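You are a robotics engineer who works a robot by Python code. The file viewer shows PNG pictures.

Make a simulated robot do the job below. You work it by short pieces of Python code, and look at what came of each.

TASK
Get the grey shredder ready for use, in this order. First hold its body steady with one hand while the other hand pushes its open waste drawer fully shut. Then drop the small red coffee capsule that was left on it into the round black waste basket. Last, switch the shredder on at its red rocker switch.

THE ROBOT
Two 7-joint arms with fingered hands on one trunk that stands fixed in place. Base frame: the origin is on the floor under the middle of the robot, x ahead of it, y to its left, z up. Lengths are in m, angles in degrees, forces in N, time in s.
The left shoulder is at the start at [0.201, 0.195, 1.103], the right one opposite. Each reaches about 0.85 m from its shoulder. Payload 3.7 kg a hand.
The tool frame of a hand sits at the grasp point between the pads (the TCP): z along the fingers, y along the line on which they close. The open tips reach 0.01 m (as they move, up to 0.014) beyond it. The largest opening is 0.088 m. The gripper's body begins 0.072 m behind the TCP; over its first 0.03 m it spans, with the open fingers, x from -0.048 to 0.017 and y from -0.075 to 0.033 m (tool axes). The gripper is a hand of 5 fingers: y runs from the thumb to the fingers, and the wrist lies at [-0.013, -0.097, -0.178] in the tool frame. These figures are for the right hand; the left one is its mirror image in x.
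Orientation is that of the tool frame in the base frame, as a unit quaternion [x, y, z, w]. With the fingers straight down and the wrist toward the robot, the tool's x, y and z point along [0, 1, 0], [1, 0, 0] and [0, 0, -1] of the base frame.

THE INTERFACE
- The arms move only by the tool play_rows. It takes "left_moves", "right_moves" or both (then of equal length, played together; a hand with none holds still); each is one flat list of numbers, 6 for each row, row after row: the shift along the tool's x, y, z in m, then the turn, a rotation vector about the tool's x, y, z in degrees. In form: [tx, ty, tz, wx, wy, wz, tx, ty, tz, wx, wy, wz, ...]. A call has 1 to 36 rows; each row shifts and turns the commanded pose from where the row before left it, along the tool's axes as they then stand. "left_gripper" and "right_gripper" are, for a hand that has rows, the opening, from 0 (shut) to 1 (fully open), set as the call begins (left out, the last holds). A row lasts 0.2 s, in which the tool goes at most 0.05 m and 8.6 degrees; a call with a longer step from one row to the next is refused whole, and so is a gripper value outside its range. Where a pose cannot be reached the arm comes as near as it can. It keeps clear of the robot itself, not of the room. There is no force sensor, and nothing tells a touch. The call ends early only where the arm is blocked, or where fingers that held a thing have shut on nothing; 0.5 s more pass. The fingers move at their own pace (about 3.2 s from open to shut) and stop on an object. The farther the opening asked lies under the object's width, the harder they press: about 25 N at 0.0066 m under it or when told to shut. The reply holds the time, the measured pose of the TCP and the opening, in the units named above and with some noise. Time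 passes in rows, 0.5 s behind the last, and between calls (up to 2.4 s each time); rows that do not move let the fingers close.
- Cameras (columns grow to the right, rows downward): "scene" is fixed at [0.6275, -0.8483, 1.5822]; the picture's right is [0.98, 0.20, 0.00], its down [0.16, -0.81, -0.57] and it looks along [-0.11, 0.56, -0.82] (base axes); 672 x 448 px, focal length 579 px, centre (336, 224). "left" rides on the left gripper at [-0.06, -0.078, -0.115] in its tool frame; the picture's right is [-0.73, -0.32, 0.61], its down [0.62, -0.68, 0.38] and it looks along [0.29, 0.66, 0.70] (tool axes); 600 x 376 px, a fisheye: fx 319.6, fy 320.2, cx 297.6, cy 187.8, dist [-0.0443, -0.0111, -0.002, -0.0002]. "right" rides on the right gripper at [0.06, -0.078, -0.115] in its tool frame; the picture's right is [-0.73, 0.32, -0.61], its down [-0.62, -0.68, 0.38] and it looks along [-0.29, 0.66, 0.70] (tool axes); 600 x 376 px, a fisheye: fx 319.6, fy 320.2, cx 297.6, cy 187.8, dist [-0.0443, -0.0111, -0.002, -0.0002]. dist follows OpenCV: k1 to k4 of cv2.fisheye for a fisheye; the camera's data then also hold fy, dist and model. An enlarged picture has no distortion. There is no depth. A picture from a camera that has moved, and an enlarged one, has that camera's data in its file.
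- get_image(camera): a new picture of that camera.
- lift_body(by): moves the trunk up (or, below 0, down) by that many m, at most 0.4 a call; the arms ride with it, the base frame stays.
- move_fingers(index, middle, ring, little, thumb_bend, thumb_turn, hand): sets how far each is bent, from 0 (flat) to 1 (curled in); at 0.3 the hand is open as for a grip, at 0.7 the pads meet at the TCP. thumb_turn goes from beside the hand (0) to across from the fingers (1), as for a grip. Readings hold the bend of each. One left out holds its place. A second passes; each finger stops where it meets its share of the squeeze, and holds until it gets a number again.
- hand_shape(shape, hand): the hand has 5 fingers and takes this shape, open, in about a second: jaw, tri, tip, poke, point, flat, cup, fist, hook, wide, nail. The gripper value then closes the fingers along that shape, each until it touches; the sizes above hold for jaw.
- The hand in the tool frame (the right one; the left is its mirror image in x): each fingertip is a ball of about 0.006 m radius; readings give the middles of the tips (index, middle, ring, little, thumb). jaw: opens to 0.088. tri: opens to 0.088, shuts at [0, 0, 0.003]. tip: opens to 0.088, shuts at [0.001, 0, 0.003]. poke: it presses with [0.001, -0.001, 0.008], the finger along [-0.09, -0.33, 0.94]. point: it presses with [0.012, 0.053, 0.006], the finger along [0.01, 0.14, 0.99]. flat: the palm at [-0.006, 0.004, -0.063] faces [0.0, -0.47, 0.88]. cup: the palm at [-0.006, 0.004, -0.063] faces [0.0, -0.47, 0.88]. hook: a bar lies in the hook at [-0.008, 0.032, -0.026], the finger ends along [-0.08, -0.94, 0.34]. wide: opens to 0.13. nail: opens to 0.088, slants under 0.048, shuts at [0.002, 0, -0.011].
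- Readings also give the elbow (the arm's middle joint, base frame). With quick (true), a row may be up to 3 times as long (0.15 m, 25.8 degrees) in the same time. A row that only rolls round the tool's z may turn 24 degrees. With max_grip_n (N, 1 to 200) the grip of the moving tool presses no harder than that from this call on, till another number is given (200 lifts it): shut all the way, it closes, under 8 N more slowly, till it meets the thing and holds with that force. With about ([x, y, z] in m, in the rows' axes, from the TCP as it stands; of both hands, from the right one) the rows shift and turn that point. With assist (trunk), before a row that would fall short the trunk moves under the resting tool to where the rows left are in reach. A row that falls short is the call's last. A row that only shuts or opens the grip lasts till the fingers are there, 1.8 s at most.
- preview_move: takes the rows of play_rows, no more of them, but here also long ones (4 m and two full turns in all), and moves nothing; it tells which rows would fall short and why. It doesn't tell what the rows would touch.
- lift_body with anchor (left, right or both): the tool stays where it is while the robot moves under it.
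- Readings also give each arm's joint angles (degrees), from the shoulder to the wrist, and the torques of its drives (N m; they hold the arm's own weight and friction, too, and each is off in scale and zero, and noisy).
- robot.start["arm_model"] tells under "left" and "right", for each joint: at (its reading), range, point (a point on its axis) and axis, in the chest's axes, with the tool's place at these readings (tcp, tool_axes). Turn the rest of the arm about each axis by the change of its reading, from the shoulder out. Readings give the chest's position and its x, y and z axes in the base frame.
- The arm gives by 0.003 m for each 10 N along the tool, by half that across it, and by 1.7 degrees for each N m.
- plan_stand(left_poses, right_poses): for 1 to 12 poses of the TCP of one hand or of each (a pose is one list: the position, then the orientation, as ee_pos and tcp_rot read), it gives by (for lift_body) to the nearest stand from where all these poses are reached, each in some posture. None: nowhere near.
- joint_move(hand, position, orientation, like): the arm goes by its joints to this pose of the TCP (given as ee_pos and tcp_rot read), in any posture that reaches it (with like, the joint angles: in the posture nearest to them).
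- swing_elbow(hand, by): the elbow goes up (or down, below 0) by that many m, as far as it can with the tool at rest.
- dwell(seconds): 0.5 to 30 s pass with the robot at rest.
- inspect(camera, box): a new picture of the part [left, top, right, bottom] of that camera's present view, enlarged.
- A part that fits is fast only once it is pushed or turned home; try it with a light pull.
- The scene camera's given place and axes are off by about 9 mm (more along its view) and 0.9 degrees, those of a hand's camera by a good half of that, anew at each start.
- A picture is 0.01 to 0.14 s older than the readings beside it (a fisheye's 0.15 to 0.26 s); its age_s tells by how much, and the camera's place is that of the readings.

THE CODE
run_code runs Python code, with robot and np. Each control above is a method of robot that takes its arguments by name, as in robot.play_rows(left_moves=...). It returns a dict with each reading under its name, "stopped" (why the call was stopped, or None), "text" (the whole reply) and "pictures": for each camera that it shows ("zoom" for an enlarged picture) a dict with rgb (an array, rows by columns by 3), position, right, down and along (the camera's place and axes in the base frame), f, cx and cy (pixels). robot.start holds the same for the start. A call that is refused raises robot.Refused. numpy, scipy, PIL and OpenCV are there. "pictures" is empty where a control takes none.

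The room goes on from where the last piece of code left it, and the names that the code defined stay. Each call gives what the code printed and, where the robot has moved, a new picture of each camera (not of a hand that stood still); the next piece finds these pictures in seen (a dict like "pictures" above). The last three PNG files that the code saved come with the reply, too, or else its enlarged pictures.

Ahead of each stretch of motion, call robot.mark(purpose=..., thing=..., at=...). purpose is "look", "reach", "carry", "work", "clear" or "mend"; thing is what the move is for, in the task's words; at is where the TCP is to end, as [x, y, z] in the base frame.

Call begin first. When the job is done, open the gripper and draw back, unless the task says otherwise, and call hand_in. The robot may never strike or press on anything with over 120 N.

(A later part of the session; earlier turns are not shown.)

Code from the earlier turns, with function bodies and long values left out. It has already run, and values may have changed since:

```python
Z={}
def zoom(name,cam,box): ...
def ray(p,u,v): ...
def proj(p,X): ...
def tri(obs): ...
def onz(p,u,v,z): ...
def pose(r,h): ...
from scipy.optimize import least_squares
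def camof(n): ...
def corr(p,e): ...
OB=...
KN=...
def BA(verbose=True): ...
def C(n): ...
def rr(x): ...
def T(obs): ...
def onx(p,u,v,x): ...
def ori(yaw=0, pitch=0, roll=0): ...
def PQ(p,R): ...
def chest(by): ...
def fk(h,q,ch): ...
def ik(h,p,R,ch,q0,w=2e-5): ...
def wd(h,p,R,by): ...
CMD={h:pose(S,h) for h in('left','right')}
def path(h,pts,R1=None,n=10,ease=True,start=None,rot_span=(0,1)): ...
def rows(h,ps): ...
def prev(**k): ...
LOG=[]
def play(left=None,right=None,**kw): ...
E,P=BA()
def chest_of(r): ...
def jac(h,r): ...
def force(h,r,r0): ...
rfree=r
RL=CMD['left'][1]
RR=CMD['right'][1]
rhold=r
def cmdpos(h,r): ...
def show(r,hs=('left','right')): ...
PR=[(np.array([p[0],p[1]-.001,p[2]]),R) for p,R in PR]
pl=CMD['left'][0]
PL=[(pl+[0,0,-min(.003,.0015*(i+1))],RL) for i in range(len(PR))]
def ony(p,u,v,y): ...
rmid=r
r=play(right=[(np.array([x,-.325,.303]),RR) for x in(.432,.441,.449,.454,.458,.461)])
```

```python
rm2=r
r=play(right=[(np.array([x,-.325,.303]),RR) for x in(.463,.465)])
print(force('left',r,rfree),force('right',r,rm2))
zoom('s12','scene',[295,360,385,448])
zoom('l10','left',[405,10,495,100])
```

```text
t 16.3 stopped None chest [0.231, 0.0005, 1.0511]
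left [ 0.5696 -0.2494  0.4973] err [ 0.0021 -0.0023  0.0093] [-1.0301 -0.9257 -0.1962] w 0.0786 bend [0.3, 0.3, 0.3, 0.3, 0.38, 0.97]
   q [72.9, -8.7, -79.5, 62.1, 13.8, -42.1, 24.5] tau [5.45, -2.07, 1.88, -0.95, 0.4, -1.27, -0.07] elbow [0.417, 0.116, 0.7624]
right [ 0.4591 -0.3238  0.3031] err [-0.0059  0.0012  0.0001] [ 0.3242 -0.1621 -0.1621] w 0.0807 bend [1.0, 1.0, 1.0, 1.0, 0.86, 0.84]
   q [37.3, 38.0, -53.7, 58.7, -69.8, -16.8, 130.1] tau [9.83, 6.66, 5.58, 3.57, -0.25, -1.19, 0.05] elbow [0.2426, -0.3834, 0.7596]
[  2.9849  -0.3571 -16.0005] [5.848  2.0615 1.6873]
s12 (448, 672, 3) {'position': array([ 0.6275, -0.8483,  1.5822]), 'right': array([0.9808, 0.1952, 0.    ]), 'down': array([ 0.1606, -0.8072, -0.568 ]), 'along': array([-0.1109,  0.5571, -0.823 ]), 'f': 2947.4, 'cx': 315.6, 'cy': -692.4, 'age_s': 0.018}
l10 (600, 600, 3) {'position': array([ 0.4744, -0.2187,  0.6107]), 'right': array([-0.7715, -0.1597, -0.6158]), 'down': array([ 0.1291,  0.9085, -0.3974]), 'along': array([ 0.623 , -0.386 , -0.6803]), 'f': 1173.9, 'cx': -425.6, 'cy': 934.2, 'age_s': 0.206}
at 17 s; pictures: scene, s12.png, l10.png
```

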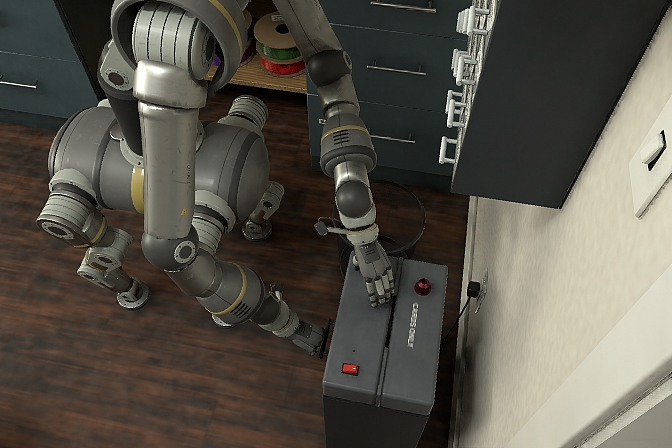

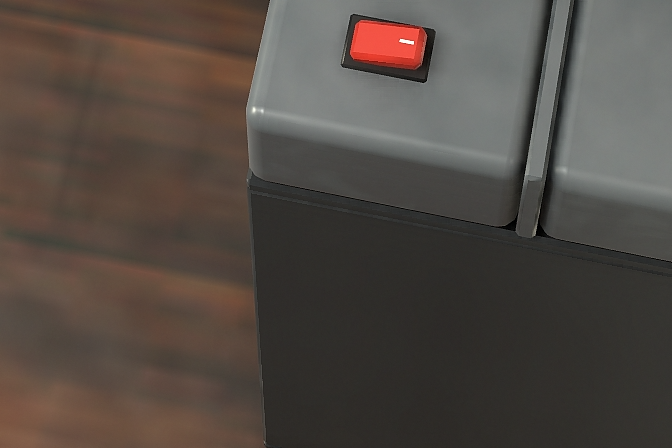

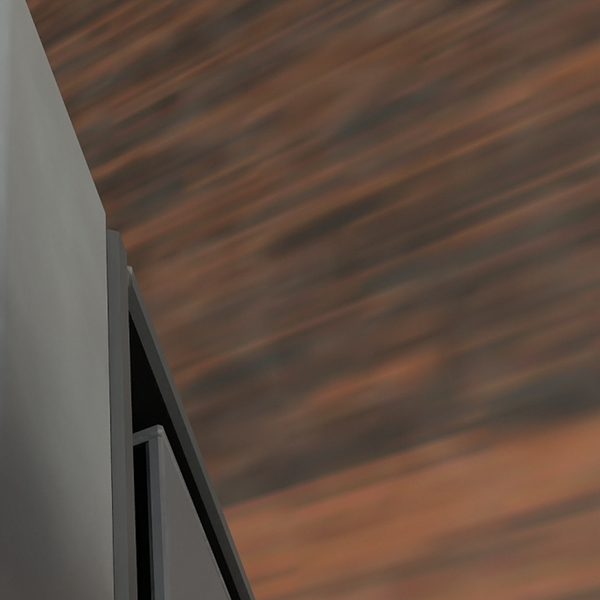

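```python
print('drawer corner',onz(C('l10'),160,426,.3735),'side panel edge',ony(C('l10'),253,598,-.475),ony(C('l10'),131,268,-.475))
CAP=np.array([.690,-.230]);RC=ori(-50,0)
g=np.r_[CAP,.509]-RC.apply([.001,0,0]);print(g)
pl=CMD['left'][0]
PL=[(pl,RL)]*2+path('left',[[.572,-.246,.525],[.615,-.241,.562],g+[0,0,.046]],RC,n=12,rot_span=(.2,1))
RS=ori(0,10)
PR=path('right',[[.425,-.33,.325],[.425,-.37,.44],[.46,-.41,.535],[.535,-.44,.57]],RS,n=14,rot_span=(.4,1))
for a,b in zip(PL,PR):print(a[0],b[0])
prev(left=PL+[(g,RC)],right=PR+[PR[-1]])
```

```text
drawer corner [ 0.5245 -0.4666  0.3735] side panel edge [ 0.5202 -0.475   0.2875] [ 0.5202 -0.475   0.4138]
[ 0.6892 -0.2306  0.509 ]
[ 0.5675 -0.2471  0.488 ] [ 0.4526 -0.326   0.3082]
[ 0.5675 -0.2471  0.488 ] [ 0.4356 -0.3279  0.3169]
[ 0.5675 -0.247   0.4954] [ 0.4199 -0.3318  0.3312]
[ 0.568  -0.2467  0.5065] [ 0.4119 -0.339   0.3536]
[ 0.5703 -0.2462  0.5202] [ 0.4128 -0.3495  0.3837]
[ 0.5772 -0.2454  0.5347] [ 0.42   -0.3622  0.4189]
[ 0.5896 -0.2439  0.5482] [ 0.4284 -0.3757  0.4552]
[ 0.606  -0.2421  0.5585] [ 0.4362 -0.3886  0.4888]
[ 0.6238 -0.2399  0.5641] [ 0.4469 -0.4006  0.5169]
[ 0.6412 -0.2376  0.565 ] [ 0.4628 -0.4116  0.5377]
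[ 0.6573 -0.2353  0.5631] [ 0.4836 -0.4213  0.5513]
[ 0.6712 -0.2333  0.56  ] [ 0.5048 -0.4294  0.5603]
[ 0.6821 -0.2317  0.557 ] [ 0.5227 -0.4358  0.5662]
[ 0.6892 -0.2306  0.555 ] [ 0.535 -0.44   0.57 ]
left_moves max step 0.04600000000000005 0.6854021990740695
right_moves max step 0.0396097825622672 1.5694849368318768
every row is in reach
left fingertips at the last pose, as now bent (base frame): [[0.717, -0.272, 0.507], [0.728, -0.263, 0.506], [0.739, -0.254, 0.509], [0.748, -0.245, 0.525], [0.658, -0.195, 0.508]]
right fingertips at the last pose, as now bent (base frame): [[0.522, -0.435, 0.617], [0.521, -0.448, 0.616], [0.518, -0.461, 0.619], [0.518, -0.471, 0.623], [0.547, -0.423, 0.588]]
at 19 s; pictures: scene
```

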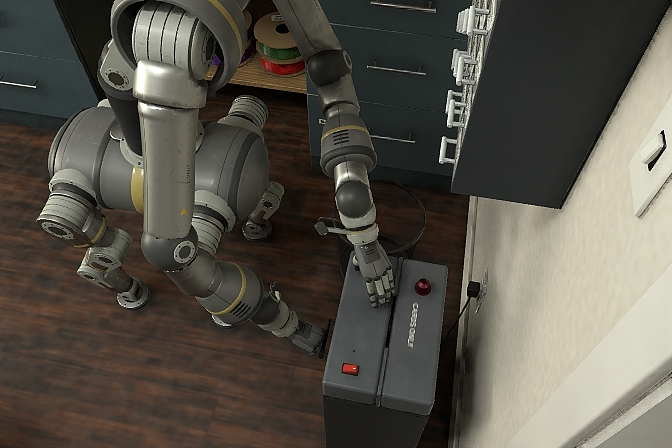

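```python
PR[0]=(np.array([.4526,-.3255,.304]),PR[0][1]);PR[1]=(np.array([.436,-.3275,.312]),PR[1][1])
robot.mark(purpose='reach',thing='red coffee capsule',at=[float(v) for v in g])
r=play(left=PL,right=PR)
zoom('s13','scene',[375,235,480,315])
print(proj(corr(seen['left'],E['left']),P['captop']),proj(corr(seen['right'],E['right']),P['captop']),proj(corr(seen['right'],E['right']),P['mark']))
```

```text
t 22.3 stopped None chest [0.2327, 0.0009, 1.0508]
left [ 0.6902 -0.2307  0.5557] err [ 0.001  -0.0001  0.0007] [-0.186   0.1761 -0.3764] w 0.0878 bend [0.3, 0.3, 0.3, 0.3, 0.29, 0.97]
   q [91.4, -10.2, -83.8, 51.4, 36.6, -40.2, 21.6] tau [15.36, -5.53, 6.0, 3.81, -0.17, 0.55, 0.03] elbow [0.4934, 0.1072, 0.83]
right [ 0.5338 -0.4381  0.5704] err [-0.0012  0.0019  0.0004] [-0.0071  0.2641  0.0807] w 0.0807 bend [1.0, 1.0, 1.0, 1.0, 0.86, 0.84]
   q [27.0, 85.5, -44.4, 106.2, -43.7, -24.7, 127.6] tau [3.7, 13.84, 4.38, -0.11, -0.06, -0.39, 0.12] elbow [0.255, -0.5241, 0.9853]
s13 (448, 672, 3) {'position': array([ 0.6275, -0.8483,  1.5822]), 'right': array([0.9808, 0.1952, 0.    ]), 'down': array([ 0.1606, -0.8072, -0.568 ]), 'along': array([-0.1109,  0.5571, -0.823 ]), 'f': 3242.2, 'cx': -176.4, 'cy': -61.6, 'age_s': 0.036}
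[144.5629 256.7391] [ 454.5423 -126.9118] [625.7246 109.6018]
at 22 s; pictures: scene, right, left, s13.png
```

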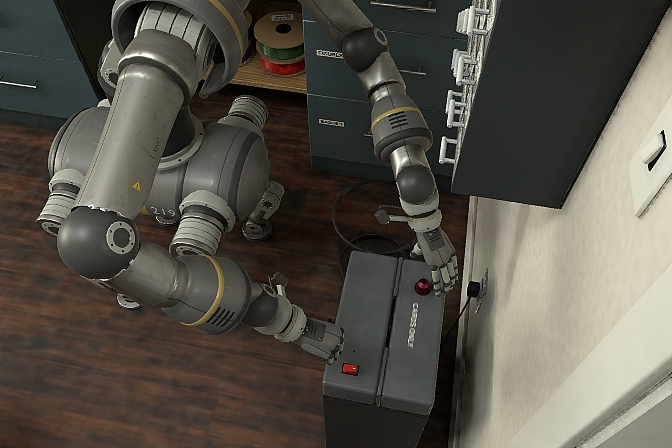

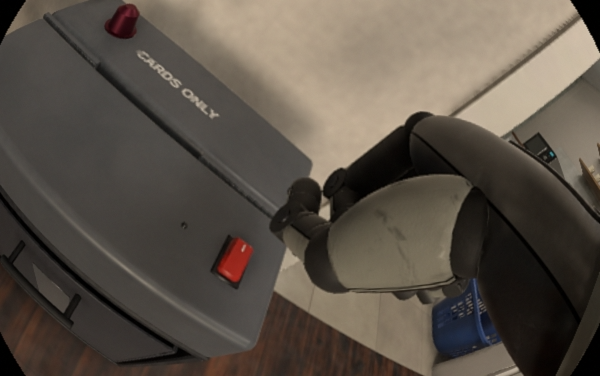

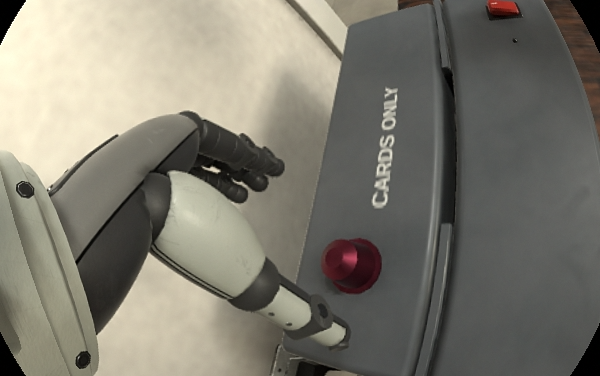

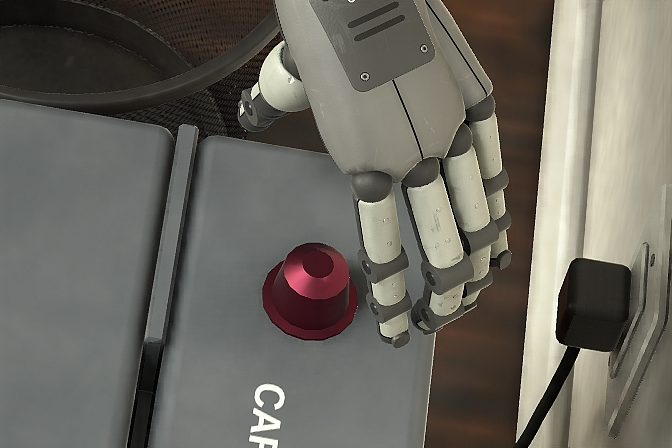

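```python
zoom('l11','left',[305,220,395,310])
zoom('r8','right',[170,205,265,300])
zoom('r9','right',[90,0,160,70])
for n,ks in(('l11',['captop']),('r8',['led','mark']),('r9',['captop','C'])):
    for k in ks: print(n,k,proj(C(n),P[k]))
```

```text
l11 (600, 600, 3) {'position': array([ 0.5941, -0.2079,  0.6713]), 'right': array([-0.7674, -0.2149, -0.604 ]), 'down': array([ 0.044 ,  0.9224, -0.384 ]), 'along': array([ 0.6396, -0.3212, -0.6983]), 'f': 1875.6, 'cx': -37.1, 'cy': -189.6, 'age_s': 0.209}
r8 (600, 600, 3) {'position': array([ 0.4375, -0.3799,  0.6691]), 'right': array([ 0.2146, -0.7265,  0.6529]), 'down': array([-0.6067, -0.623 , -0.4938]), 'along': array([ 0.7654, -0.2901, -0.5744]), 'f': 1730.6, 'cx': 776.9, 'cy': -87.9, 'age_s': 0.171}
r9 (600, 600, 3) {'position': array([ 0.4375, -0.3799,  0.6691]), 'right': array([ 0.2146, -0.7265,  0.6529]), 'down': array([-0.6067, -0.623 , -0.4938]), 'along': array([ 0.7654, -0.2901, -0.5744]), 'f': 1257.4, 'cx': 1220.1, 'cy': 1115.6, 'age_s': 0.171}
l11 captop [184.5861 212.5405]
r8 led [155.9807 106.5112]
r8 mark [497.2118 224.3974]
r9 captop [369.9083 158.9726]
r9 C [490.9699 468.0763]
at 22 s; pictures: l11.png, r8.png, r9.png
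```

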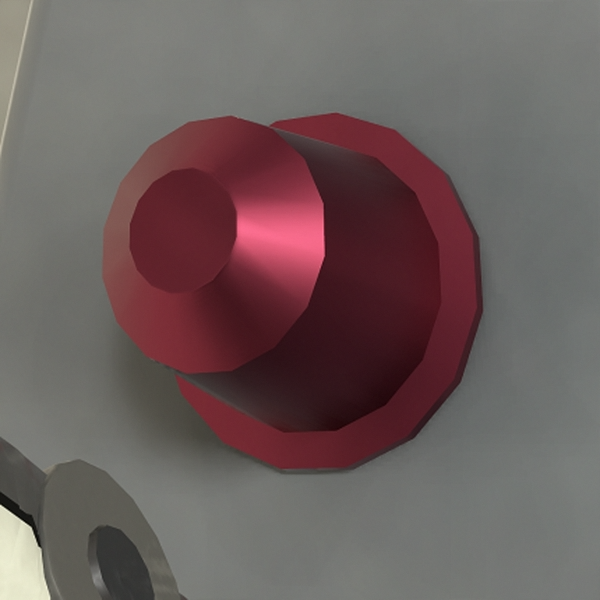

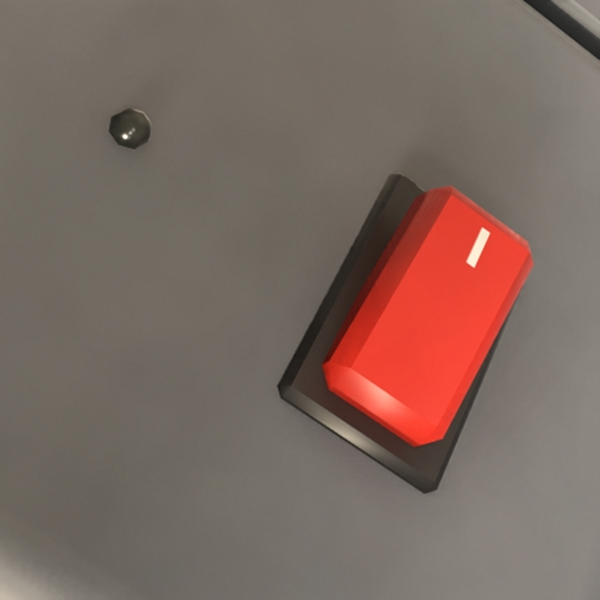

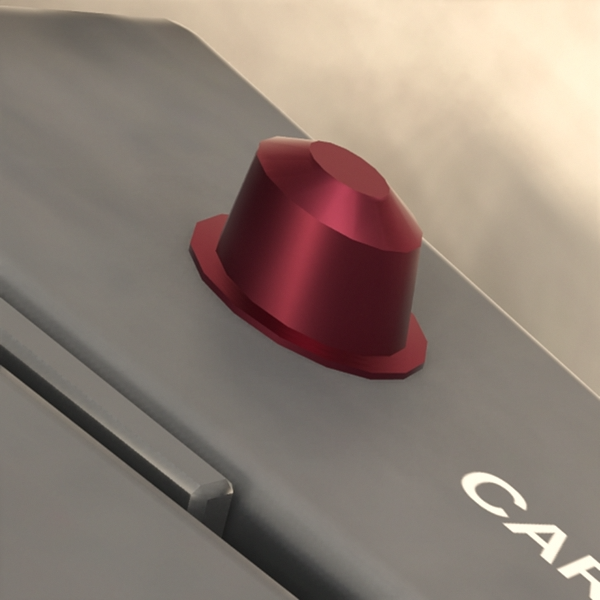

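```python
OB['captop']+=[('l11',183,230),('r9',349,171)];OB['led'].append(('r8',130,128));OB['mark'].append(('r8',478,247));OB['C'].append(('r9',467,478))
pl_,Rl_=pose(r,'left')
KN+=[('s13',254,116,pl_+Rl_.apply(r['left_fingertips'][4]),5),('s13',395,331,pl_+Rl_.apply(r['left_fingertips'][0]),5)]
E,P=BA()
Z['l12']=seen['left'];Z['r10']=seen['right']
for t in r['left_fingertips']: print(proj(C('l12'),pl_+Rl_.apply(t)),proj(C('s13'),pl_+Rl_.apply(t)))
print(onz(C('l11'),183,230,P['captop'][2]))
```

```text
cost 29.2563929540391 65
scene [ 0.0024  0.0011 -0.0174] [ 0.4542 -0.368  -0.0753]
right [ 0.0001 -0.006   0.0143] [-0.2965 -0.2337  0.1219]
left [ 0.0021  0.0028 -0.0034] [-0.4334  0.0506 -0.2753]
captop [ 0.6905 -0.2289  0.5171] [0.0011 0.0009 0.0017]
led [ 0.5702 -0.3991  0.4911] [0.001  0.0011 0.0019]
mark [ 0.5776 -0.4393  0.5007] [0.0011 0.0011 0.002 ]
dfar [ 0.3727 -0.1761  0.3761] [0.0011 0.0011 0.0028]
dnear [ 0.3742 -0.4625  0.3721] [0.0013 0.0014 0.0031]
dbot [ 0.3721 -0.4619  0.0091] [0.0018 0.0018 0.0052]
hfar [ 0.3397 -0.2708  0.3424] [0.0011 0.001  0.002 ]
hnear [ 0.3409 -0.3669  0.343 ] [0.0014 0.0014 0.0046]
ribfar [ 0.6301 -0.2582  0.4911] [0.0011 0.001  0.0019]
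ribnear [ 0.6314 -0.3802  0.4893] [0.0011 0.0012 0.0019]
C [ 0.6805 -0.2691  0.4903] [0.0011 0.001  0.0018]
[276.8809 166.2593] [391.7027 329.6662]
[261.7457 181.0347] [424.8398 318.49  ]
[241.1508 193.7293] [460.1384 297.075 ]
[208.7432 200.2095] [492.3436 254.9806]
[335.7203 332.5961] [255.2007 114.9303]
[ 0.6906 -0.2287  0.5171]
at 22 s; pictures: none, as the robot has not moved
```

```python
g=np.array([.6905,-.229,.5075])-RC.apply([.001,0,0])-[.0005,0,0.0003]
robot.mark(purpose='reach',thing='red coffee capsule',at=[float(v) for v in g])
r=play(left=path('left',[g],n=6),left_gripper=.55)
print(r['left_fingertips'])
zoom('l13','left',[200,130,400,330])
if abs(r['left_ee_pos'][2]-g[2])<.003:
    r=play(left=[(g,RC)]*5,left_gripper=0,max_grip_n=8)
    print(r['left_fingertips'])
    zoom('l14','left',[200,130,400,330]);zoom('r11','right',[80,0,170,80])
```

```text
t 24.0 stopped None chest [0.2327, 0.001, 1.0508]
left [ 0.6891 -0.2293  0.5074] err [-0.0001  0.0003  0.0002] [-0.186   0.1761 -0.3764] w 0.0487 bend [0.48, 0.48, 0.48, 0.48, 0.48, 0.99]
   q [88.2, -15.8, -84.0, 36.1, 39.8, -30.9, 14.0] tau [15.27, -6.86, 4.69, 2.76, 0.08, 0.62, -0.02] elbow [0.4695, 0.0743, 0.8237]
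right [ 0.5336 -0.438   0.5703] err [-0.0014  0.002   0.0003] [-0.0071  0.2641  0.0807] w 0.0807 bend [1.0, 1.0, 1.0, 1.0, 0.86, 0.84]
   q [27.0, 85.5, -44.4, 106.2, -43.7, -24.7, 127.6] tau [4.03, 14.43, 4.27, 0.32, 0.03, -0.37, 0.04] elbow [0.255, -0.5241, 0.9853]
[[-0.0052, 0.0295, 0.0035], [0.0092, 0.0302, 0.0022], [0.0225, 0.0312, -0.0003], [0.0358, 0.0326, -0.0099], [0.001, -0.0311, 0.0016]]
l13 (600, 600, 3) {'position': array([ 0.5935, -0.2067,  0.6224]), 'right': array([-0.7671, -0.2132, -0.6051]), 'down': array([ 0.0454,  0.9227, -0.3827]), 'along': array([ 0.64  , -0.321 , -0.6981]), 'f': 847.3, 'cx': 292.1, 'cy': 167.1, 'age_s': 0.198}
t 26.3 stopped None chest [0.2327, 0.001, 1.0509]
left [ 0.6897 -0.2295  0.507 ] err [ 0.0005  0.0001 -0.0002] [-0.2545  0.0293 -0.3764] w 0.0225 bend [0.61, 0.61, 0.66, 0.66, 0.58, 1.0]
   q [88.2, -15.8, -84.0, 36.1, 39.8, -30.9, 14.0] tau [14.02, -6.52, 4.78, 2.16, -0.18, 0.4, -0.05] elbow [0.4695, 0.0743, 0.8237]
right [ 0.5335 -0.438   0.5702] err [-0.0015  0.002   0.0002] [-0.0071  0.2641  0.0807] w 0.0807 bend [1.0, 1.0, 1.0, 1.0, 0.86, 0.84]
   q [27.0, 85.4, -44.4, 106.2, -43.7, -24.7, 127.6] tau [3.84, 14.5, 4.18, 0.61, 0.04, -0.38, 0.04] elbow [0.2547, -0.5259, 0.9859]
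[[-0.0049, 0.016, 0.0039], [0.0103, 0.0165, 0.0033], [0.0232, 0.0094, -0.0003], [0.0343, 0.0119, -0.0101], [0.0003, -0.0198, 0.0022]]
l14 (600, 600, 3) {'position': array([ 0.5936, -0.2068,  0.6229]), 'right': array([-0.7666, -0.2141, -0.6053]), 'down': array([ 0.0453,  0.9223, -0.3837]), 'along': array([ 0.6405, -0.3216, -0.6973]), 'f': 847.3, 'cx': 292.1, 'cy': 167.1, 'age_s': 0.209}
r11 (600, 600, 3) {'position': array([ 0.4372, -0.3798,  0.6689]), 'right': array([ 0.2144, -0.7265,  0.6529]), 'down': array([-0.607 , -0.6228, -0.4938]), 'along': array([ 0.7653, -0.2904, -0.5744]), 'f': 994.8, 'cx': 1044.7, 'cy': 937.6, 'age_s': 0.171}
at 26 s; pictures: scene, left, l13.png, l14.png, r11.png
```

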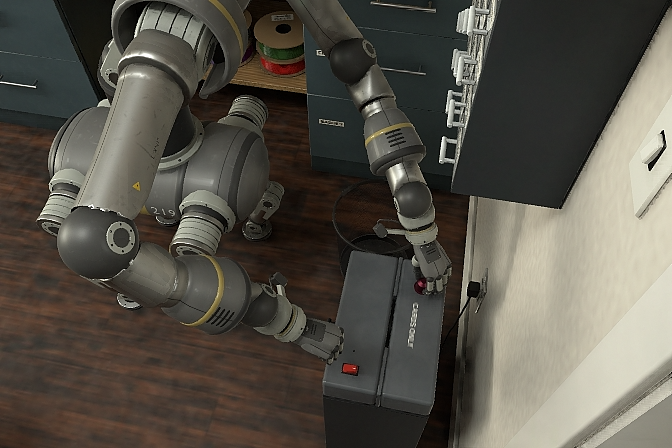

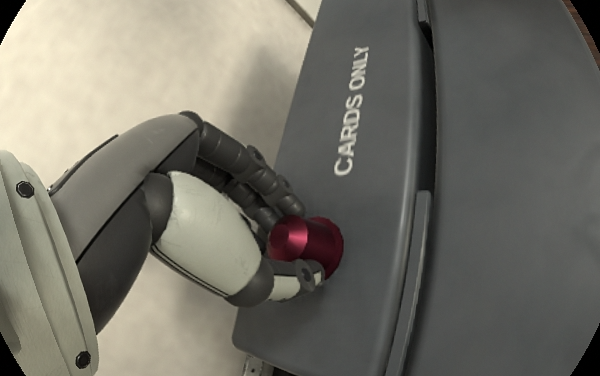

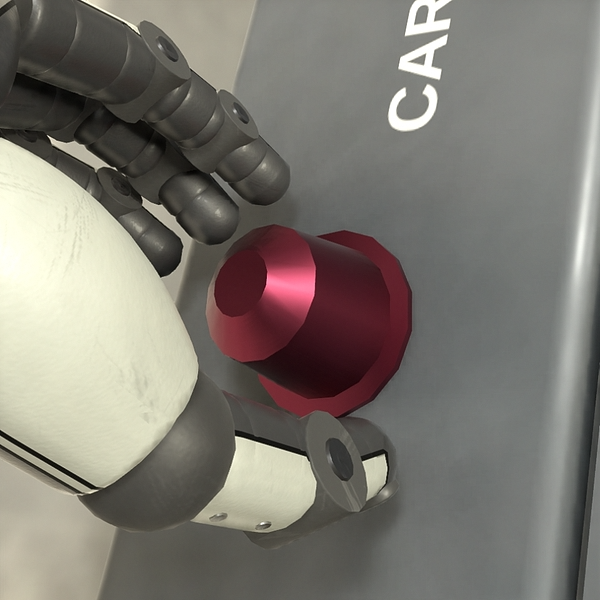

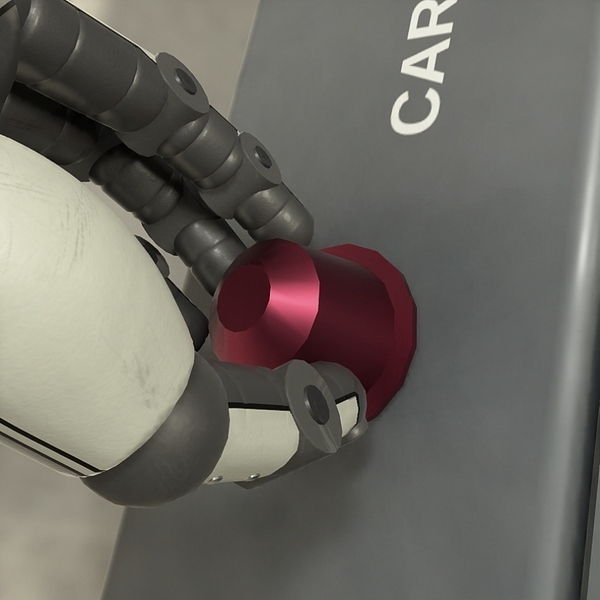

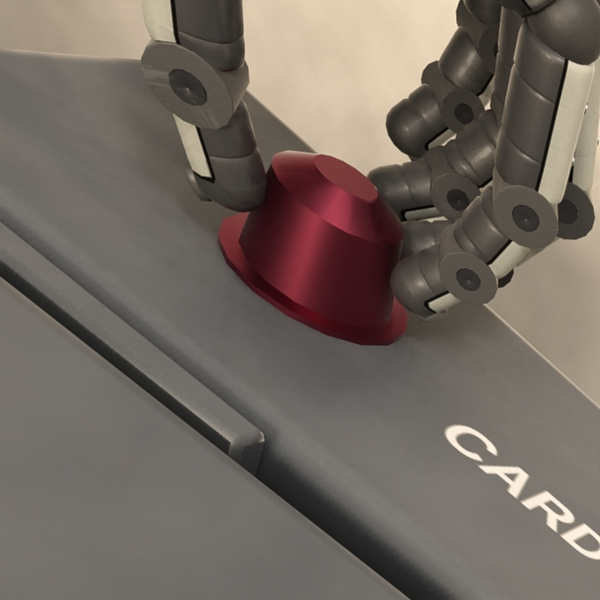

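```python
o=least_squares(rr,[.55,.08,.3,.12]);B=o.x;print('basket',B)
RB=ori(-30,0);tgt=np.array([B[0],B[1],.295])
PL=[(g+[0,0,dz],RC) for dz in(.005,.015,.03)]
PL+=path('left',[[.672,-.185,.562],[.615,-.06,.54],[.565,.06,.43],tgt],RB,n=15,start=PL[-1])
for a in PL:print(a[0])
t=robot.preview_move(left_moves=rows('left',PL))['text'];print(t)
if t.startswith('every row'):
    robot.mark(purpose='carry',thing='red coffee capsule to the round black waste basket',at=[float(v) for v in tgt])
    r=play(left=PL)
    zoom('s14','scene',[310,150,460,280])
```

```text
basket [0.5529 0.0929 0.2895 0.1297]
[ 0.6892 -0.2296  0.5122]
[ 0.6892 -0.2296  0.5222]
[ 0.6892 -0.2296  0.5372]
[ 0.6844 -0.2167  0.5457]
[ 0.6769 -0.1973  0.5568]
[ 0.6664 -0.1718  0.5656]
[ 0.6525 -0.1405  0.5669]
[ 0.6358 -0.1048  0.5592]
[ 0.6181 -0.0667  0.5434]
[ 0.6012 -0.0288  0.5221]
[0.5864 0.0062 0.4962]
[0.5744 0.0359 0.4664]
[0.5657 0.0583 0.4333]
[0.5601 0.0729 0.3986]
[0.5568 0.0817 0.3651]
[0.5548 0.0872 0.3352]
[0.5536 0.0907 0.3113]
[0.5529 0.0929 0.295 ]
every row is in reach
left fingertips at the last pose, as now bent (base frame): [[0.565, 0.081, 0.291], [0.573, 0.094, 0.292], [0.574, 0.108, 0.295], [0.582, 0.117, 0.305], [0.536, 0.103, 0.293]]
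t 29.1 stopped stopped in row 12 (left hand): the arm was blocked; the commanded pose is now the measured one chest [0.232, -0.0018, 1.0517]
left [ 0.5928 -0.016   0.5109] err [ 0.0399 -0.1089  0.2159] [  0.1147  -0.1987 -10.3537] w 0.0219 bend [0.6, 0.61, 0.66, 0.66, 0.59, 1.0]
   q [76.1, 29.0, -83.5, 97.6, 11.8, -46.6, 45.1] tau [9.69, 5.52, 7.05, 3.94, -0.15, 0.43, 0.09] elbow [0.4204, 0.3297, 0.7851]
right [ 0.5348 -0.4401  0.5702] err [-0.0002 -0.0001  0.0002] [0.1544 0.2641 0.0949] w 0.0807 bend [1.0, 1.0, 1.0, 1.0, 0.86, 0.84]
   q [27.0, 85.3, -44.4, 106.2, -43.5, -24.7, 127.3] tau [4.18, 15.11, 4.6, 0.3, 0.07, -0.37, 0.11] elbow [0.2547, -0.5259, 0.9859]
!! stopped in row 12 (left hand): the arm was blocked; the commanded pose is now the measured one
s14 (448, 672, 3) {'position': array([ 0.6275, -0.8483,  1.5822]), 'right': array([0.9808, 0.1952, 0.    ]), 'down': array([ 0.1606, -0.8072, -0.568 ]), 'along': array([-0.1109,  0.5571, -0.823 ]), 'f': 1995.2, 'cx': 167.1, 'cy': 255.0, 'age_s': 0.05}
at 29 s; pictures: scene, left, s14.png
```

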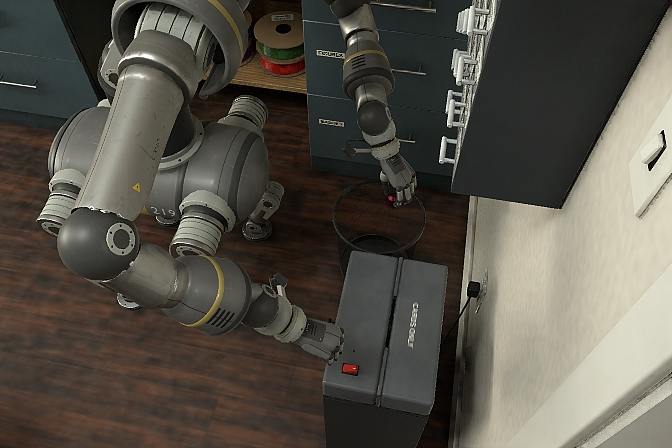

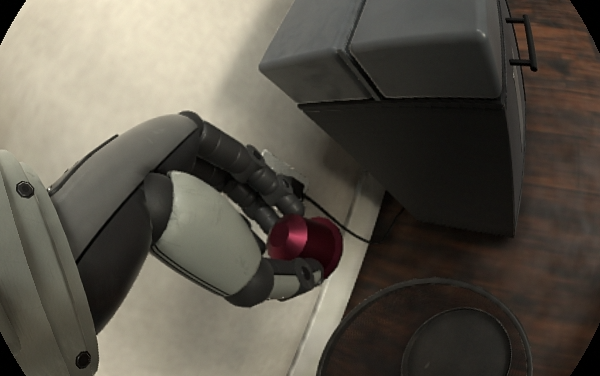

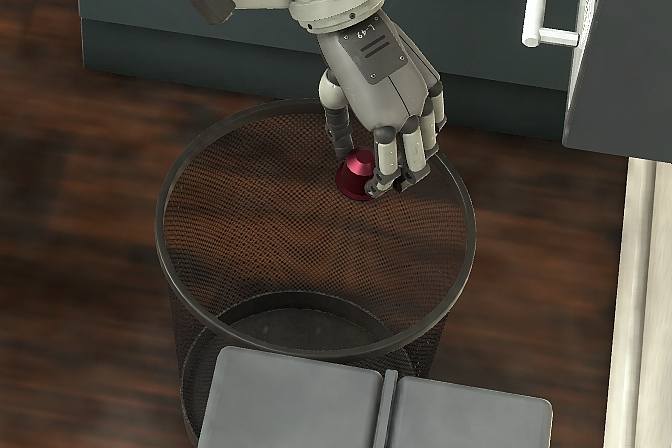

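```python
print(r['text'])
zoom('s15','scene',[290,0,450,107])
print('handles', T([('s0',363,134),('l1',182,347)]),T([('s0',414,141),('l1',160,286)]),T([('s0',367,66),('l1',122,388)]),T([('s0',425,73),('l1',105,296)]))
Z['s16']=seen['scene']
print(T([('s16',371,2),('l1',35,447)]),T([('s16',437,10),('l1',33,311)]))
a,b,pt=fk('left',r['left_joint angles'],chest_of(r));print(pt,[proj(C('s15'),p) for p in pt])
```

```text
time: 29.1
left_ee_pos: [0.5928, -0.016, 0.5109]
left_tcp_rot: [0.908, 0.42, 0.002, 0.0]
left_width: 0.0219
left_shape: jaw
left_bend: [0.6, 0.61, 0.66, 0.66, 0.59, 1.0]
left_fingertips: [[-0.0049, 0.016, 0.0039], [0.0103, 0.0165, 0.0033], [0.0232, 0.0094, -0.0003], [0.0343, 0.0119, -0.0101], [0.0006, -0.0198, 0.0012]]
left_joint angles: [76.1, 29.0, -83.5, 97.6, 11.8, -46.6, 45.1]
left_joint torques: [9.69, 5.52, 7.05, 3.94, -0.15, 0.43, 0.09]
left_elbow: [0.4204, 0.3297, 0.7851]
right_ee_pos: [0.5348, -0.4401, 0.5702]
right_tcp_rot: [0.704, 0.705, 0.061, 0.059]
right_width: 0.0807
right_shape: fist
right_bend: [1.0, 1.0, 1.0, 1.0, 0.86, 0.84]
right_fingertips: [[0.005, -0.0058, -0.0497], [-0.0079, -0.0063, -0.0485], [-0.0214, -0.0078, -0.0518], [-0.0311, -0.0077, -0.0554], [0.017, 0.0152, -0.0152]]
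right_joint angles: [27.0, 85.3, -44.4, 106.2, -43.5, -24.7, 127.3]
right_joint torques: [4.18, 15.11, 4.6, 0.3, 0.07, -0.37, 0.11]
right_elbow: [0.2547, -0.5259, 0.9859]
left joints allow a turn about the tool's z of: [40.0, -170.0]
trunk travel left (down, up): [-0.069, 0.347]
chest position: [0.232, -0.0018, 1.0517]
chest axes: [[0.7382, 0.0009, -0.6746], [0.0, 1.0, 0.0013], [0.6746, -0.001, 0.7382]]
stopped in row 12 (left hand): the arm was blocked; the commanded pose is now the measured one
s15 (448, 672, 3) {'position': array([ 0.6275, -0.8483,  1.5822]), 'right': array([0.9808, 0.1952, 0.    ]), 'down': array([ 0.1606, -0.8072, -0.568 ]), 'along': array([-0.1109,  0.5571, -0.823 ]), 'f': 2424.1, 'cx': 193.6, 'cy': 937.9, 'age_s': 0.05}
handles (array([0.4577, 0.3866, 0.2918]), array([0.0006, 0.0006])) (array([0.6144, 0.3954, 0.2837]), array([0.0006, 0.0006])) (array([0.4562, 0.4001, 0.5437]), array([0.001, 0.001])) (array([0.6158, 0.392 , 0.5512]), array([0.0014, 0.0014]))
(array([0.4376, 0.5476, 0.6424]), array([0.0016, 0.0016])) (array([0.6219, 0.4316, 0.7188]), array([0.0009, 0.0009]))
[[0.2468 0.1232 1.0384]
 [0.2468 0.1932 1.0385]
 [0.2952 0.2417 0.9659]
 [0.419  0.3289 0.7863]
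 [0.4638 0.2489 0.7397]
 [0.5252 0.0557 0.6895]
 [0.5504 0.0343 0.6457]] [array([-217.4937, -279.9772]), array([-171.6991, -360.9036]), array([ -27.7899, -249.5093]), array([251.3579,   4.4145]), array([302.5641, 173.1426]), array([350.7129, 498.2924]), array([386.9252, 592.7484])]
at 29 s; pictures: s15.png
```

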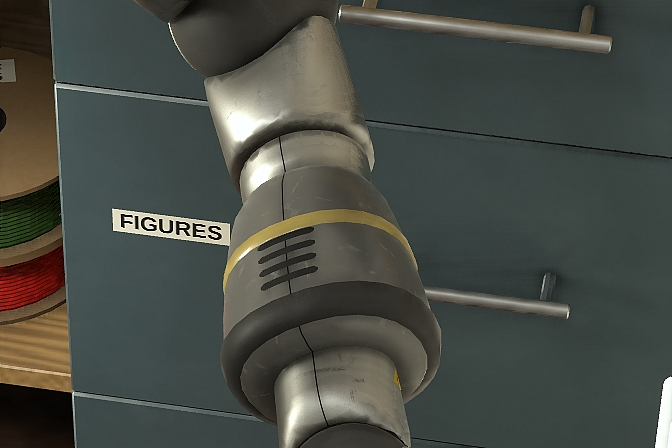

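```python
print('top handle',ony(C('s15'),340,14,.392),ony(C('s15'),611,45,.392))
CMD['left']=pose(r,'left');CMD['left']=(cmdpos('left',r)[0],CMD['left'][1]);print(CMD['left'][0])
sh=pt[1]
def circ(p,R):
    w=p+R.apply([.013,-.097,-.178]);d=np.linalg.norm(w-sh);u=(w-sh)/d
    a=(.334**2-.3087**2+d*d)/(2*d);rad=np.sqrt(max(.334**2-a*a,0));c=sh+a*u
    dn=np.array([0,0,-1.])+u*u[2];dn/=np.linalg.norm(dn);out=np.cross(u,dn);out*=np.sign(out[1])
    return c,rad,dn,out,d
def swv(rr_):
    c,rad,dn,out,d=circ(*pose(rr_,'left'));e=np.array(rr_['left_elbow'])-c;return np.degrees(np.arctan2(e@out,e@dn))
print([round(swv(x)) for x in LOG[2:]])
c,rad,dn,out,d=circ(*CMD['left'])
for a in range(0,100,10): print(a,c+rad*(dn*np.cos(np.radians(a))+out*np.sin(np.radians(a))))
tgt=np.array([.555,.08,.295]);RB=ori(-10)
PL=path('left',[[.578,.025,.42],tgt],RB,n=10)
for p,R in PL:
    c,rad,dn,out,d=circ(p,R);print(p,round(d,3),'worst y',round(c[1]+rad*np.hypot(dn[1],out[1]),3),[round((c+rad*(dn*np.cos(np.radians(a))+out*np.sin(np.radians(a))))[1],3) for a in(40,60,75)])
prev(left=PL)
```

```text
top handle [0.4605 0.392  0.7438] [0.6193 0.392  0.7444]
[ 0.5924 -0.0153  0.5117]
[17, 32, 33, 38, 38, 38, 60, 55, 56, 64]
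0 [0.249  0.1921 0.7045]
10 [0.268  0.2254 0.7067]
20 [0.2909 0.2555 0.7133]
30 [0.3171 0.2815 0.7241]
40 [0.3456 0.3026 0.7388]
50 [0.3757 0.3181 0.7568]
60 [0.4065 0.3277 0.7778]
70 [0.437  0.3309 0.8009]
80 [0.4662 0.3277 0.8256]
90 [0.4934 0.3182 0.8511]
[ 0.5906 -0.0102  0.5002] 0.473 worst y 0.331 [np.float64(0.303), np.float64(0.327), np.float64(0.33)]
[ 0.5879 -0.0021  0.4818] 0.482 worst y 0.329 [np.float64(0.303), np.float64(0.326), np.float64(0.328)]
[0.5842 0.0081 0.4584] 0.496 worst y 0.326 [np.float64(0.301), np.float64(0.324), np.float64(0.325)]
[0.5799 0.0199 0.4316] 0.512 worst y 0.321 [np.float64(0.297), np.float64(0.319), np.float64(0.32)]
[0.5751 0.0324 0.4031] 0.53 worst y 0.314 [np.float64(0.291), np.float64(0.311), np.float64(0.313)]
[0.57   0.0449 0.3747] 0.55 worst y 0.303 [np.float64(0.282), np.float64(0.301), np.float64(0.302)]
[0.5651 0.0566 0.348 ] 0.57 worst y 0.29 [np.float64(0.271), np.float64(0.288), np.float64(0.289)]
[0.5607 0.0669 0.3247] 0.587 worst y 0.275 [np.float64(0.258), np.float64(0.273), np.float64(0.274)]
[0.5572 0.0749 0.3065] 0.602 worst y 0.26 [np.float64(0.245), np.float64(0.258), np.float64(0.26)]
[0.555 0.08  0.295] 0.611 worst y 0.249 [np.float64(0.235), np.float64(0.247), np.float64(0.248)]
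left_moves max step 0.031448540798655666 3.982518717211373
every row is in reach
left fingertips at the last pose, as now bent (base frame): [[0.57, 0.072, 0.291], [0.572, 0.087, 0.292], [0.569, 0.101, 0.295], [0.573, 0.112, 0.305], [0.536, 0.083, 0.293]]
at 29 s; pictures: scene
```

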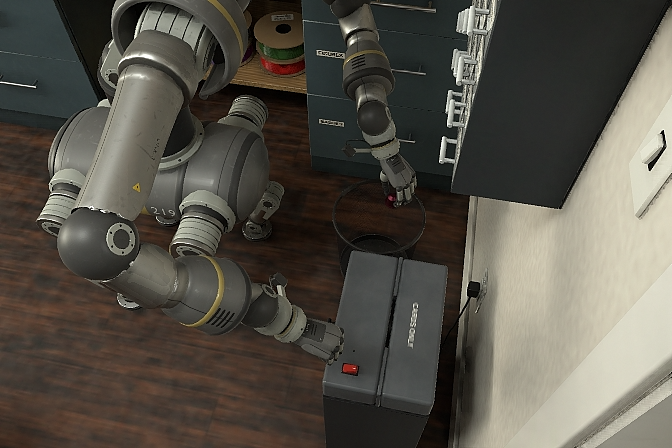

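```python
tgt=np.array([.555,.085,.295])
PL=path('left',[[.588,-.017,.44],[.573,.025,.355],tgt],RB,n=12,rot_span=(0,.8))
for p,R in PL:
    c,rad,dn,out,d=circ(p,R);print(p,round(d,3),'worst y',round(c[1]+rad*np.hypot(dn[1],out[1]),3))
t=robot.preview_move(left_moves=rows('left',PL))['text'];print(t)
if t.startswith('every row'):
    robot.mark(purpose='carry',thing='red coffee capsule to the round black waste basket',at=[float(v) for v in tgt])
    r=play(left=PL)
    zoom('s17','scene',[310,150,460,280]);zoom('s18','scene',[290,0,450,107])
```

```text
[ 0.5919 -0.0165  0.5009] 0.475 worst y 0.325
[ 0.5912 -0.0181  0.4844] 0.487 worst y 0.317
[ 0.59   -0.0189  0.4633] 0.502 worst y 0.306
[ 0.5879 -0.0169  0.4393] 0.519 worst y 0.294
[ 0.5847 -0.0099  0.4139] 0.536 worst y 0.284
[0.5804 0.0019 0.3886] 0.552 worst y 0.276
[0.5754 0.0172 0.365 ] 0.567 worst y 0.269
[0.5702 0.0341 0.3443] 0.579 worst y 0.264
[0.5652 0.0507 0.3269] 0.59 worst y 0.259
[0.5608 0.0655 0.3127] 0.599 worst y 0.257
[0.5573 0.0773 0.302 ] 0.605 worst y 0.255
[0.555 0.085 0.295] 0.61 worst y 0.252
every row is in reach
left fingertips at the last pose, as now bent (base frame): [[0.57, 0.077, 0.291], [0.572, 0.092, 0.292], [0.569, 0.106, 0.295], [0.573, 0.117, 0.305], [0.536, 0.088, 0.293]]
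t 31.8 stopped None chest [0.2329, 0.0002, 1.0513]
left [0.5547 0.0852 0.2958] err [-0.0003  0.0002  0.0008] [-0.0595  0.2491 -0.3009] w 0.021 bend [0.61, 0.61, 0.66, 0.66, 0.6, 1.0]
   q [53.0, 12.8, -62.8, 47.4, -38.2, -23.2, 88.4] tau [6.77, -0.66, 3.48, 2.82, -0.24, 0.28, 0.02] elbow [0.3227, 0.2426, 0.716]
right [ 0.5347 -0.4385  0.5706] err [-0.0003  0.0015  0.0006] [-0.0071  0.2641  0.0807] w 0.0807 bend [1.0, 1.0, 1.0, 1.0, 0.86, 0.84]
   q [27.0, 85.3, -44.4, 106.0, -43.6, -24.6, 127.4] tau [3.47, 14.12, 4.52, 0.19, -0.01, -0.41, 0.12] elbow [0.2547, -0.5259, 0.9859]
s17 (448, 672, 3) {'position': array([ 0.6275, -0.8483,  1.5822]), 'right': array([0.9808, 0.1952, 0.    ]), 'down': array([ 0.1606, -0.8072, -0.568 ]), 'along': array([-0.1109,  0.5571, -0.823 ]), 'f': 1995.2, 'cx': 167.1, 'cy': 255.0, 'age_s': 0.023}
s18 (448, 672, 3) {'position': array([ 0.6275, -0.8483,  1.5822]), 'right': array([0.9808, 0.1952, 0.    ]), 'down': array([ 0.1606, -0.8072, -0.568 ]), 'along': array([-0.1109,  0.5571, -0.823 ]), 'f': 2424.1, 'cx': 193.6, 'cy': 937.9, 'age_s': 0.023}
at 32 s; pictures: scene, left, s17.png, s18.png
```

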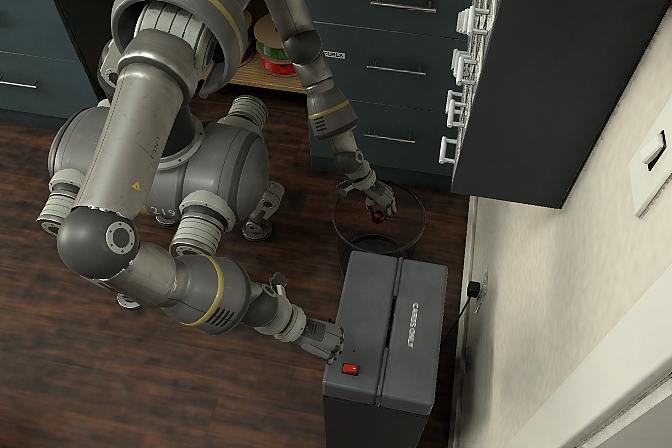

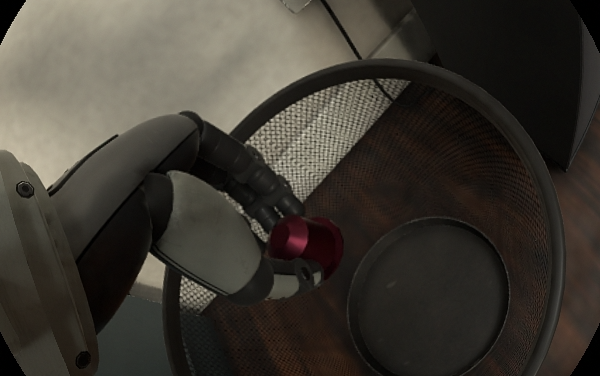

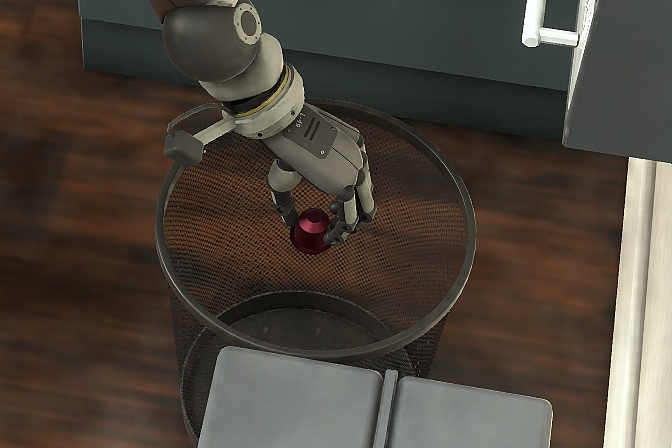

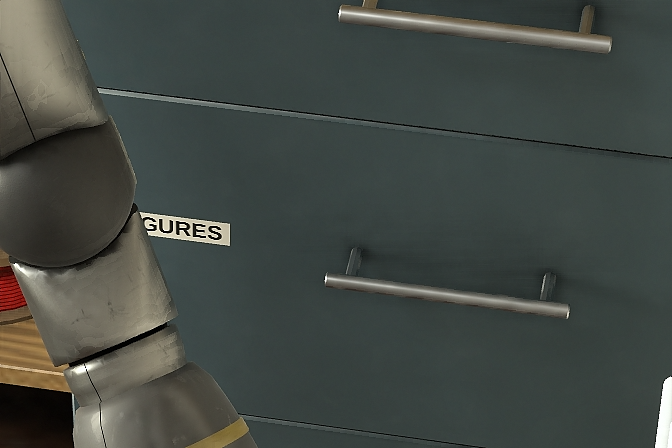

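```python
up=np.array([.56,.04,.39]);c,rad,dn,out,d=circ(up,RB);print('worst y',c[1]+rad*np.hypot(dn[1],out[1]))
PL=[(tgt,RB)]*6+path('left',[[.556,.075,.335],up],RB,n=6)
t=robot.preview_move(left_moves=rows('left',PL))['text'];print(t)
robot.mark(purpose='clear',thing='drop the red coffee capsule into the waste basket',at=[float(v) for v in up])
r=play(left=PL,left_gripper=1)
zoom('s19','scene',[310,150,460,280]);zoom('l15','left',[330,190,530,376])
```

```text
worst y 0.3017885692165999
every row is in reach
left fingertips at the last pose, as now bent (base frame): [[0.575, 0.032, 0.386], [0.577, 0.046, 0.387], [0.574, 0.061, 0.39], [0.578, 0.072, 0.4], [0.541, 0.044, 0.388]]
t 36.5 stopped None chest [0.233, 0.0002, 1.0512]
left [0.5588 0.041  0.3897] err [-0.0012  0.001  -0.0003] [ 0.0141  0.1614 -0.3009] w 0.0877 bend [0.3, 0.3, 0.3, 0.34, 0.3, 0.97]
   q [54.2, 21.7, -68.8, 78.5, -18.5, -45.3, 73.2] tau [8.25, 0.37, 3.79, 4.37, -0.28, 0.22, 0.03] elbow [0.323, 0.2941, 0.7287]
right [ 0.5347 -0.4385  0.5707] err [-0.0003  0.0015  0.0007] [-0.0071  0.2641  0.0807] w 0.0807 bend [1.0, 1.0, 1.0, 1.0, 0.86, 0.84]
   q [26.9, 85.3, -44.4, 106.1, -43.6, -24.6, 127.4] tau [3.98, 14.0, 4.13, 0.19, 0.11, -0.39, 0.02] elbow [0.2547, -0.5259, 0.9859]
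s19 (448, 672, 3) {'position': array([ 0.6275, -0.8483,  1.5822]), 'right': array([0.9808, 0.1952, 0.    ]), 'down': array([ 0.1606, -0.8072, -0.568 ]), 'along': array([-0.1109,  0.5571, -0.823 ]), 'f': 1995.2, 'cx': 167.1, 'cy': 255.0, 'age_s': 0.045}
l15 (600, 600, 3) {'position': array([ 0.4716, -0.003 ,  0.5052]), 'right': array([-0.4502, -0.6583, -0.6032]), 'down': array([-0.5616,  0.7341, -0.3818]), 'along': array([ 0.6941,  0.1669, -0.7002]), 'f': 553.1, 'cx': -56.5, 'cy': 32.7, 'age_s': 0.217}
at 37 s; pictures: scene, left, s19.png, l15.png
```

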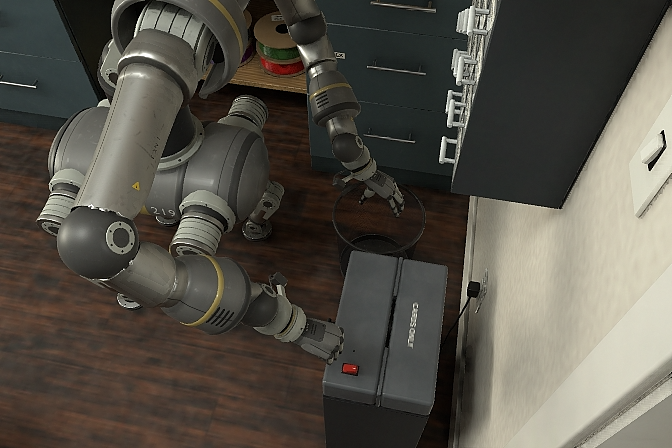

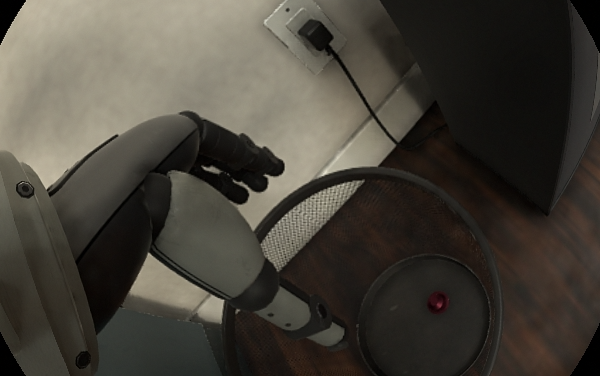

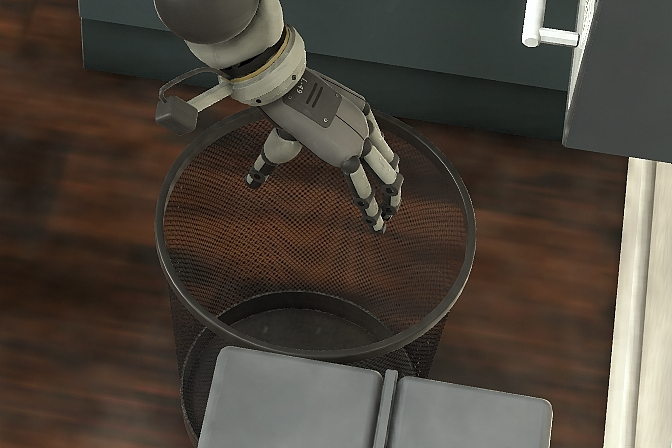

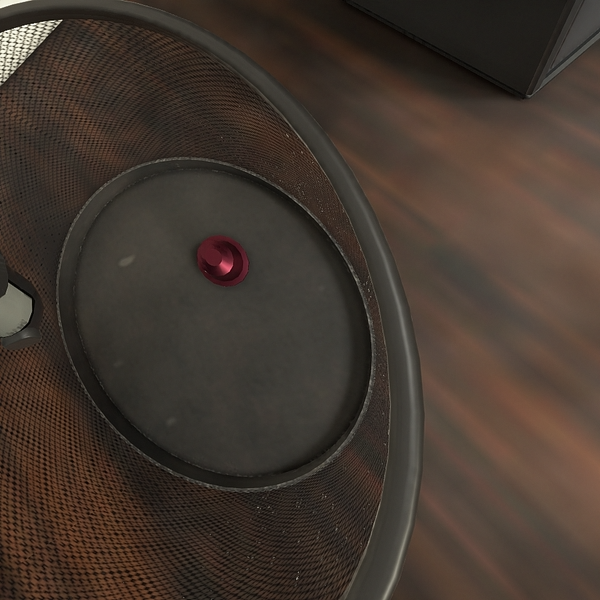

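```python
SW=np.array([.579,-.4395,.501])
robot.mark(purpose='reach',thing='red rocker switch',at=[.579,-.44,.522])
r=robot.hand_shape(shape='poke',hand='right');show(r,('right',));print(r['right_fingertips'])
tip=np.array([.001,-.001,.002])
hov=SW+[0,0,.006+.014]-RS.apply(tip)-[0,.001,0]
PR=path('right',[[.566,-.441,.55],hov],RS,n=6)
t=robot.preview_move(right_moves=rows('right',PR))['text'];print(t)
r=play(right=PR);print(r['right_fingertips'])
p_,R_=pose(r,'right');print(p_+R_.apply(r['right_fingertips']))
zoom('s20','scene',[310,325,390,395]);zoom('r12','right',[220,170,350,300])
```

```text
t 38.1 stopped None chest [0.233, 0.0002, 1.0512]
right [ 0.5348 -0.4384  0.5706] err [-0.0002  0.0016  0.0006] [-0.0071  0.2641  0.0807] w 0.0 bend [0.7, 0.9, 0.91, 0.91, 1.0, 0.93]
   q [26.9, 85.3, -44.4, 106.1, -43.6, -24.6, 127.5] tau [3.49, 14.98, 4.05, 0.39, 0.04, -0.39, 0.0] elbow [0.2547, -0.5259, 0.9859]
[[0.0021, 0.0031, 0.003], [-0.0073, -0.0023, -0.0354], [-0.0213, -0.0055, -0.0404], [-0.0332, -0.0067, -0.0455], [0.0103, 0.0018, -0.0334]]
every row is in reach
right fingertips at the last pose, as now bent (base frame): [[0.583, -0.438, 0.521], [0.57, -0.447, 0.558], [0.566, -0.461, 0.563], [0.564, -0.472, 0.568], [0.576, -0.431, 0.557]]
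t 39.8 stopped None chest [0.233, 0.0002, 1.0512]
left [0.5591 0.0407 0.3899] err [-0.0009  0.0007 -0.0001] [ 0.0141  0.1614 -0.3009] w 0.0877 bend [0.3, 0.3, 0.3, 0.34, 0.3, 0.97]
   q [54.3, 21.7, -68.8, 78.5, -18.5, -45.3, 73.1] tau [6.68, 0.2, 3.98, 3.56, -0.28, 0.36, 0.0] elbow [0.3255, 0.2899, 0.7269]
right [ 0.5795 -0.4396  0.5234] err [-0.0001  0.0019  0.0003] [-0.0071  0.2641  0.0807] w 0.0 bend [0.71, 0.93, 0.95, 0.96, 1.0, 1.0]
   q [37.9, 72.4, -46.4, 92.7, -33.1, -16.3, 109.9] tau [4.81, 14.44, 5.09, 0.88, -0.01, -0.34, 0.02] elbow [0.2593, -0.5058, 0.915]
[[0.0011, 0.0004, 0.0028], [-0.0082, -0.0033, -0.0402], [-0.0205, -0.0058, -0.0454], [-0.0316, -0.0071, -0.0517], [0.0056, -0.004, -0.0346]]
[[ 0.5804 -0.4385  0.5207]
 [ 0.5695 -0.4478  0.5625]
 [ 0.5661 -0.4601  0.5672]
 [ 0.5638 -0.4712  0.5732]
 [ 0.5697 -0.434   0.5568]]
s20 (448, 672, 3) {'position': array([ 0.6275, -0.8483,  1.5822]), 'right': array([0.9808, 0.1952, 0.    ]), 'down': array([ 0.1606, -0.8072, -0.568 ]), 'along': array([-0.1109,  0.5571, -0.823 ]), 'f': 3705.4, 'cx': 246.4, 'cy': -646.4, 'age_s': 0.036}
r12 (600, 600, 3) {'position': array([ 0.4837, -0.3791,  0.6226]), 'right': array([ 0.2128, -0.7265,  0.6534]), 'down': array([-0.6066, -0.6224, -0.4945]), 'along': array([ 0.7661, -0.2911, -0.5731]), 'f': 1378.8, 'cx': 360.2, 'cy': 79.0, 'age_s': 0.171}
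at 40 s; pictures: scene, right, s20.png, r12.png
```

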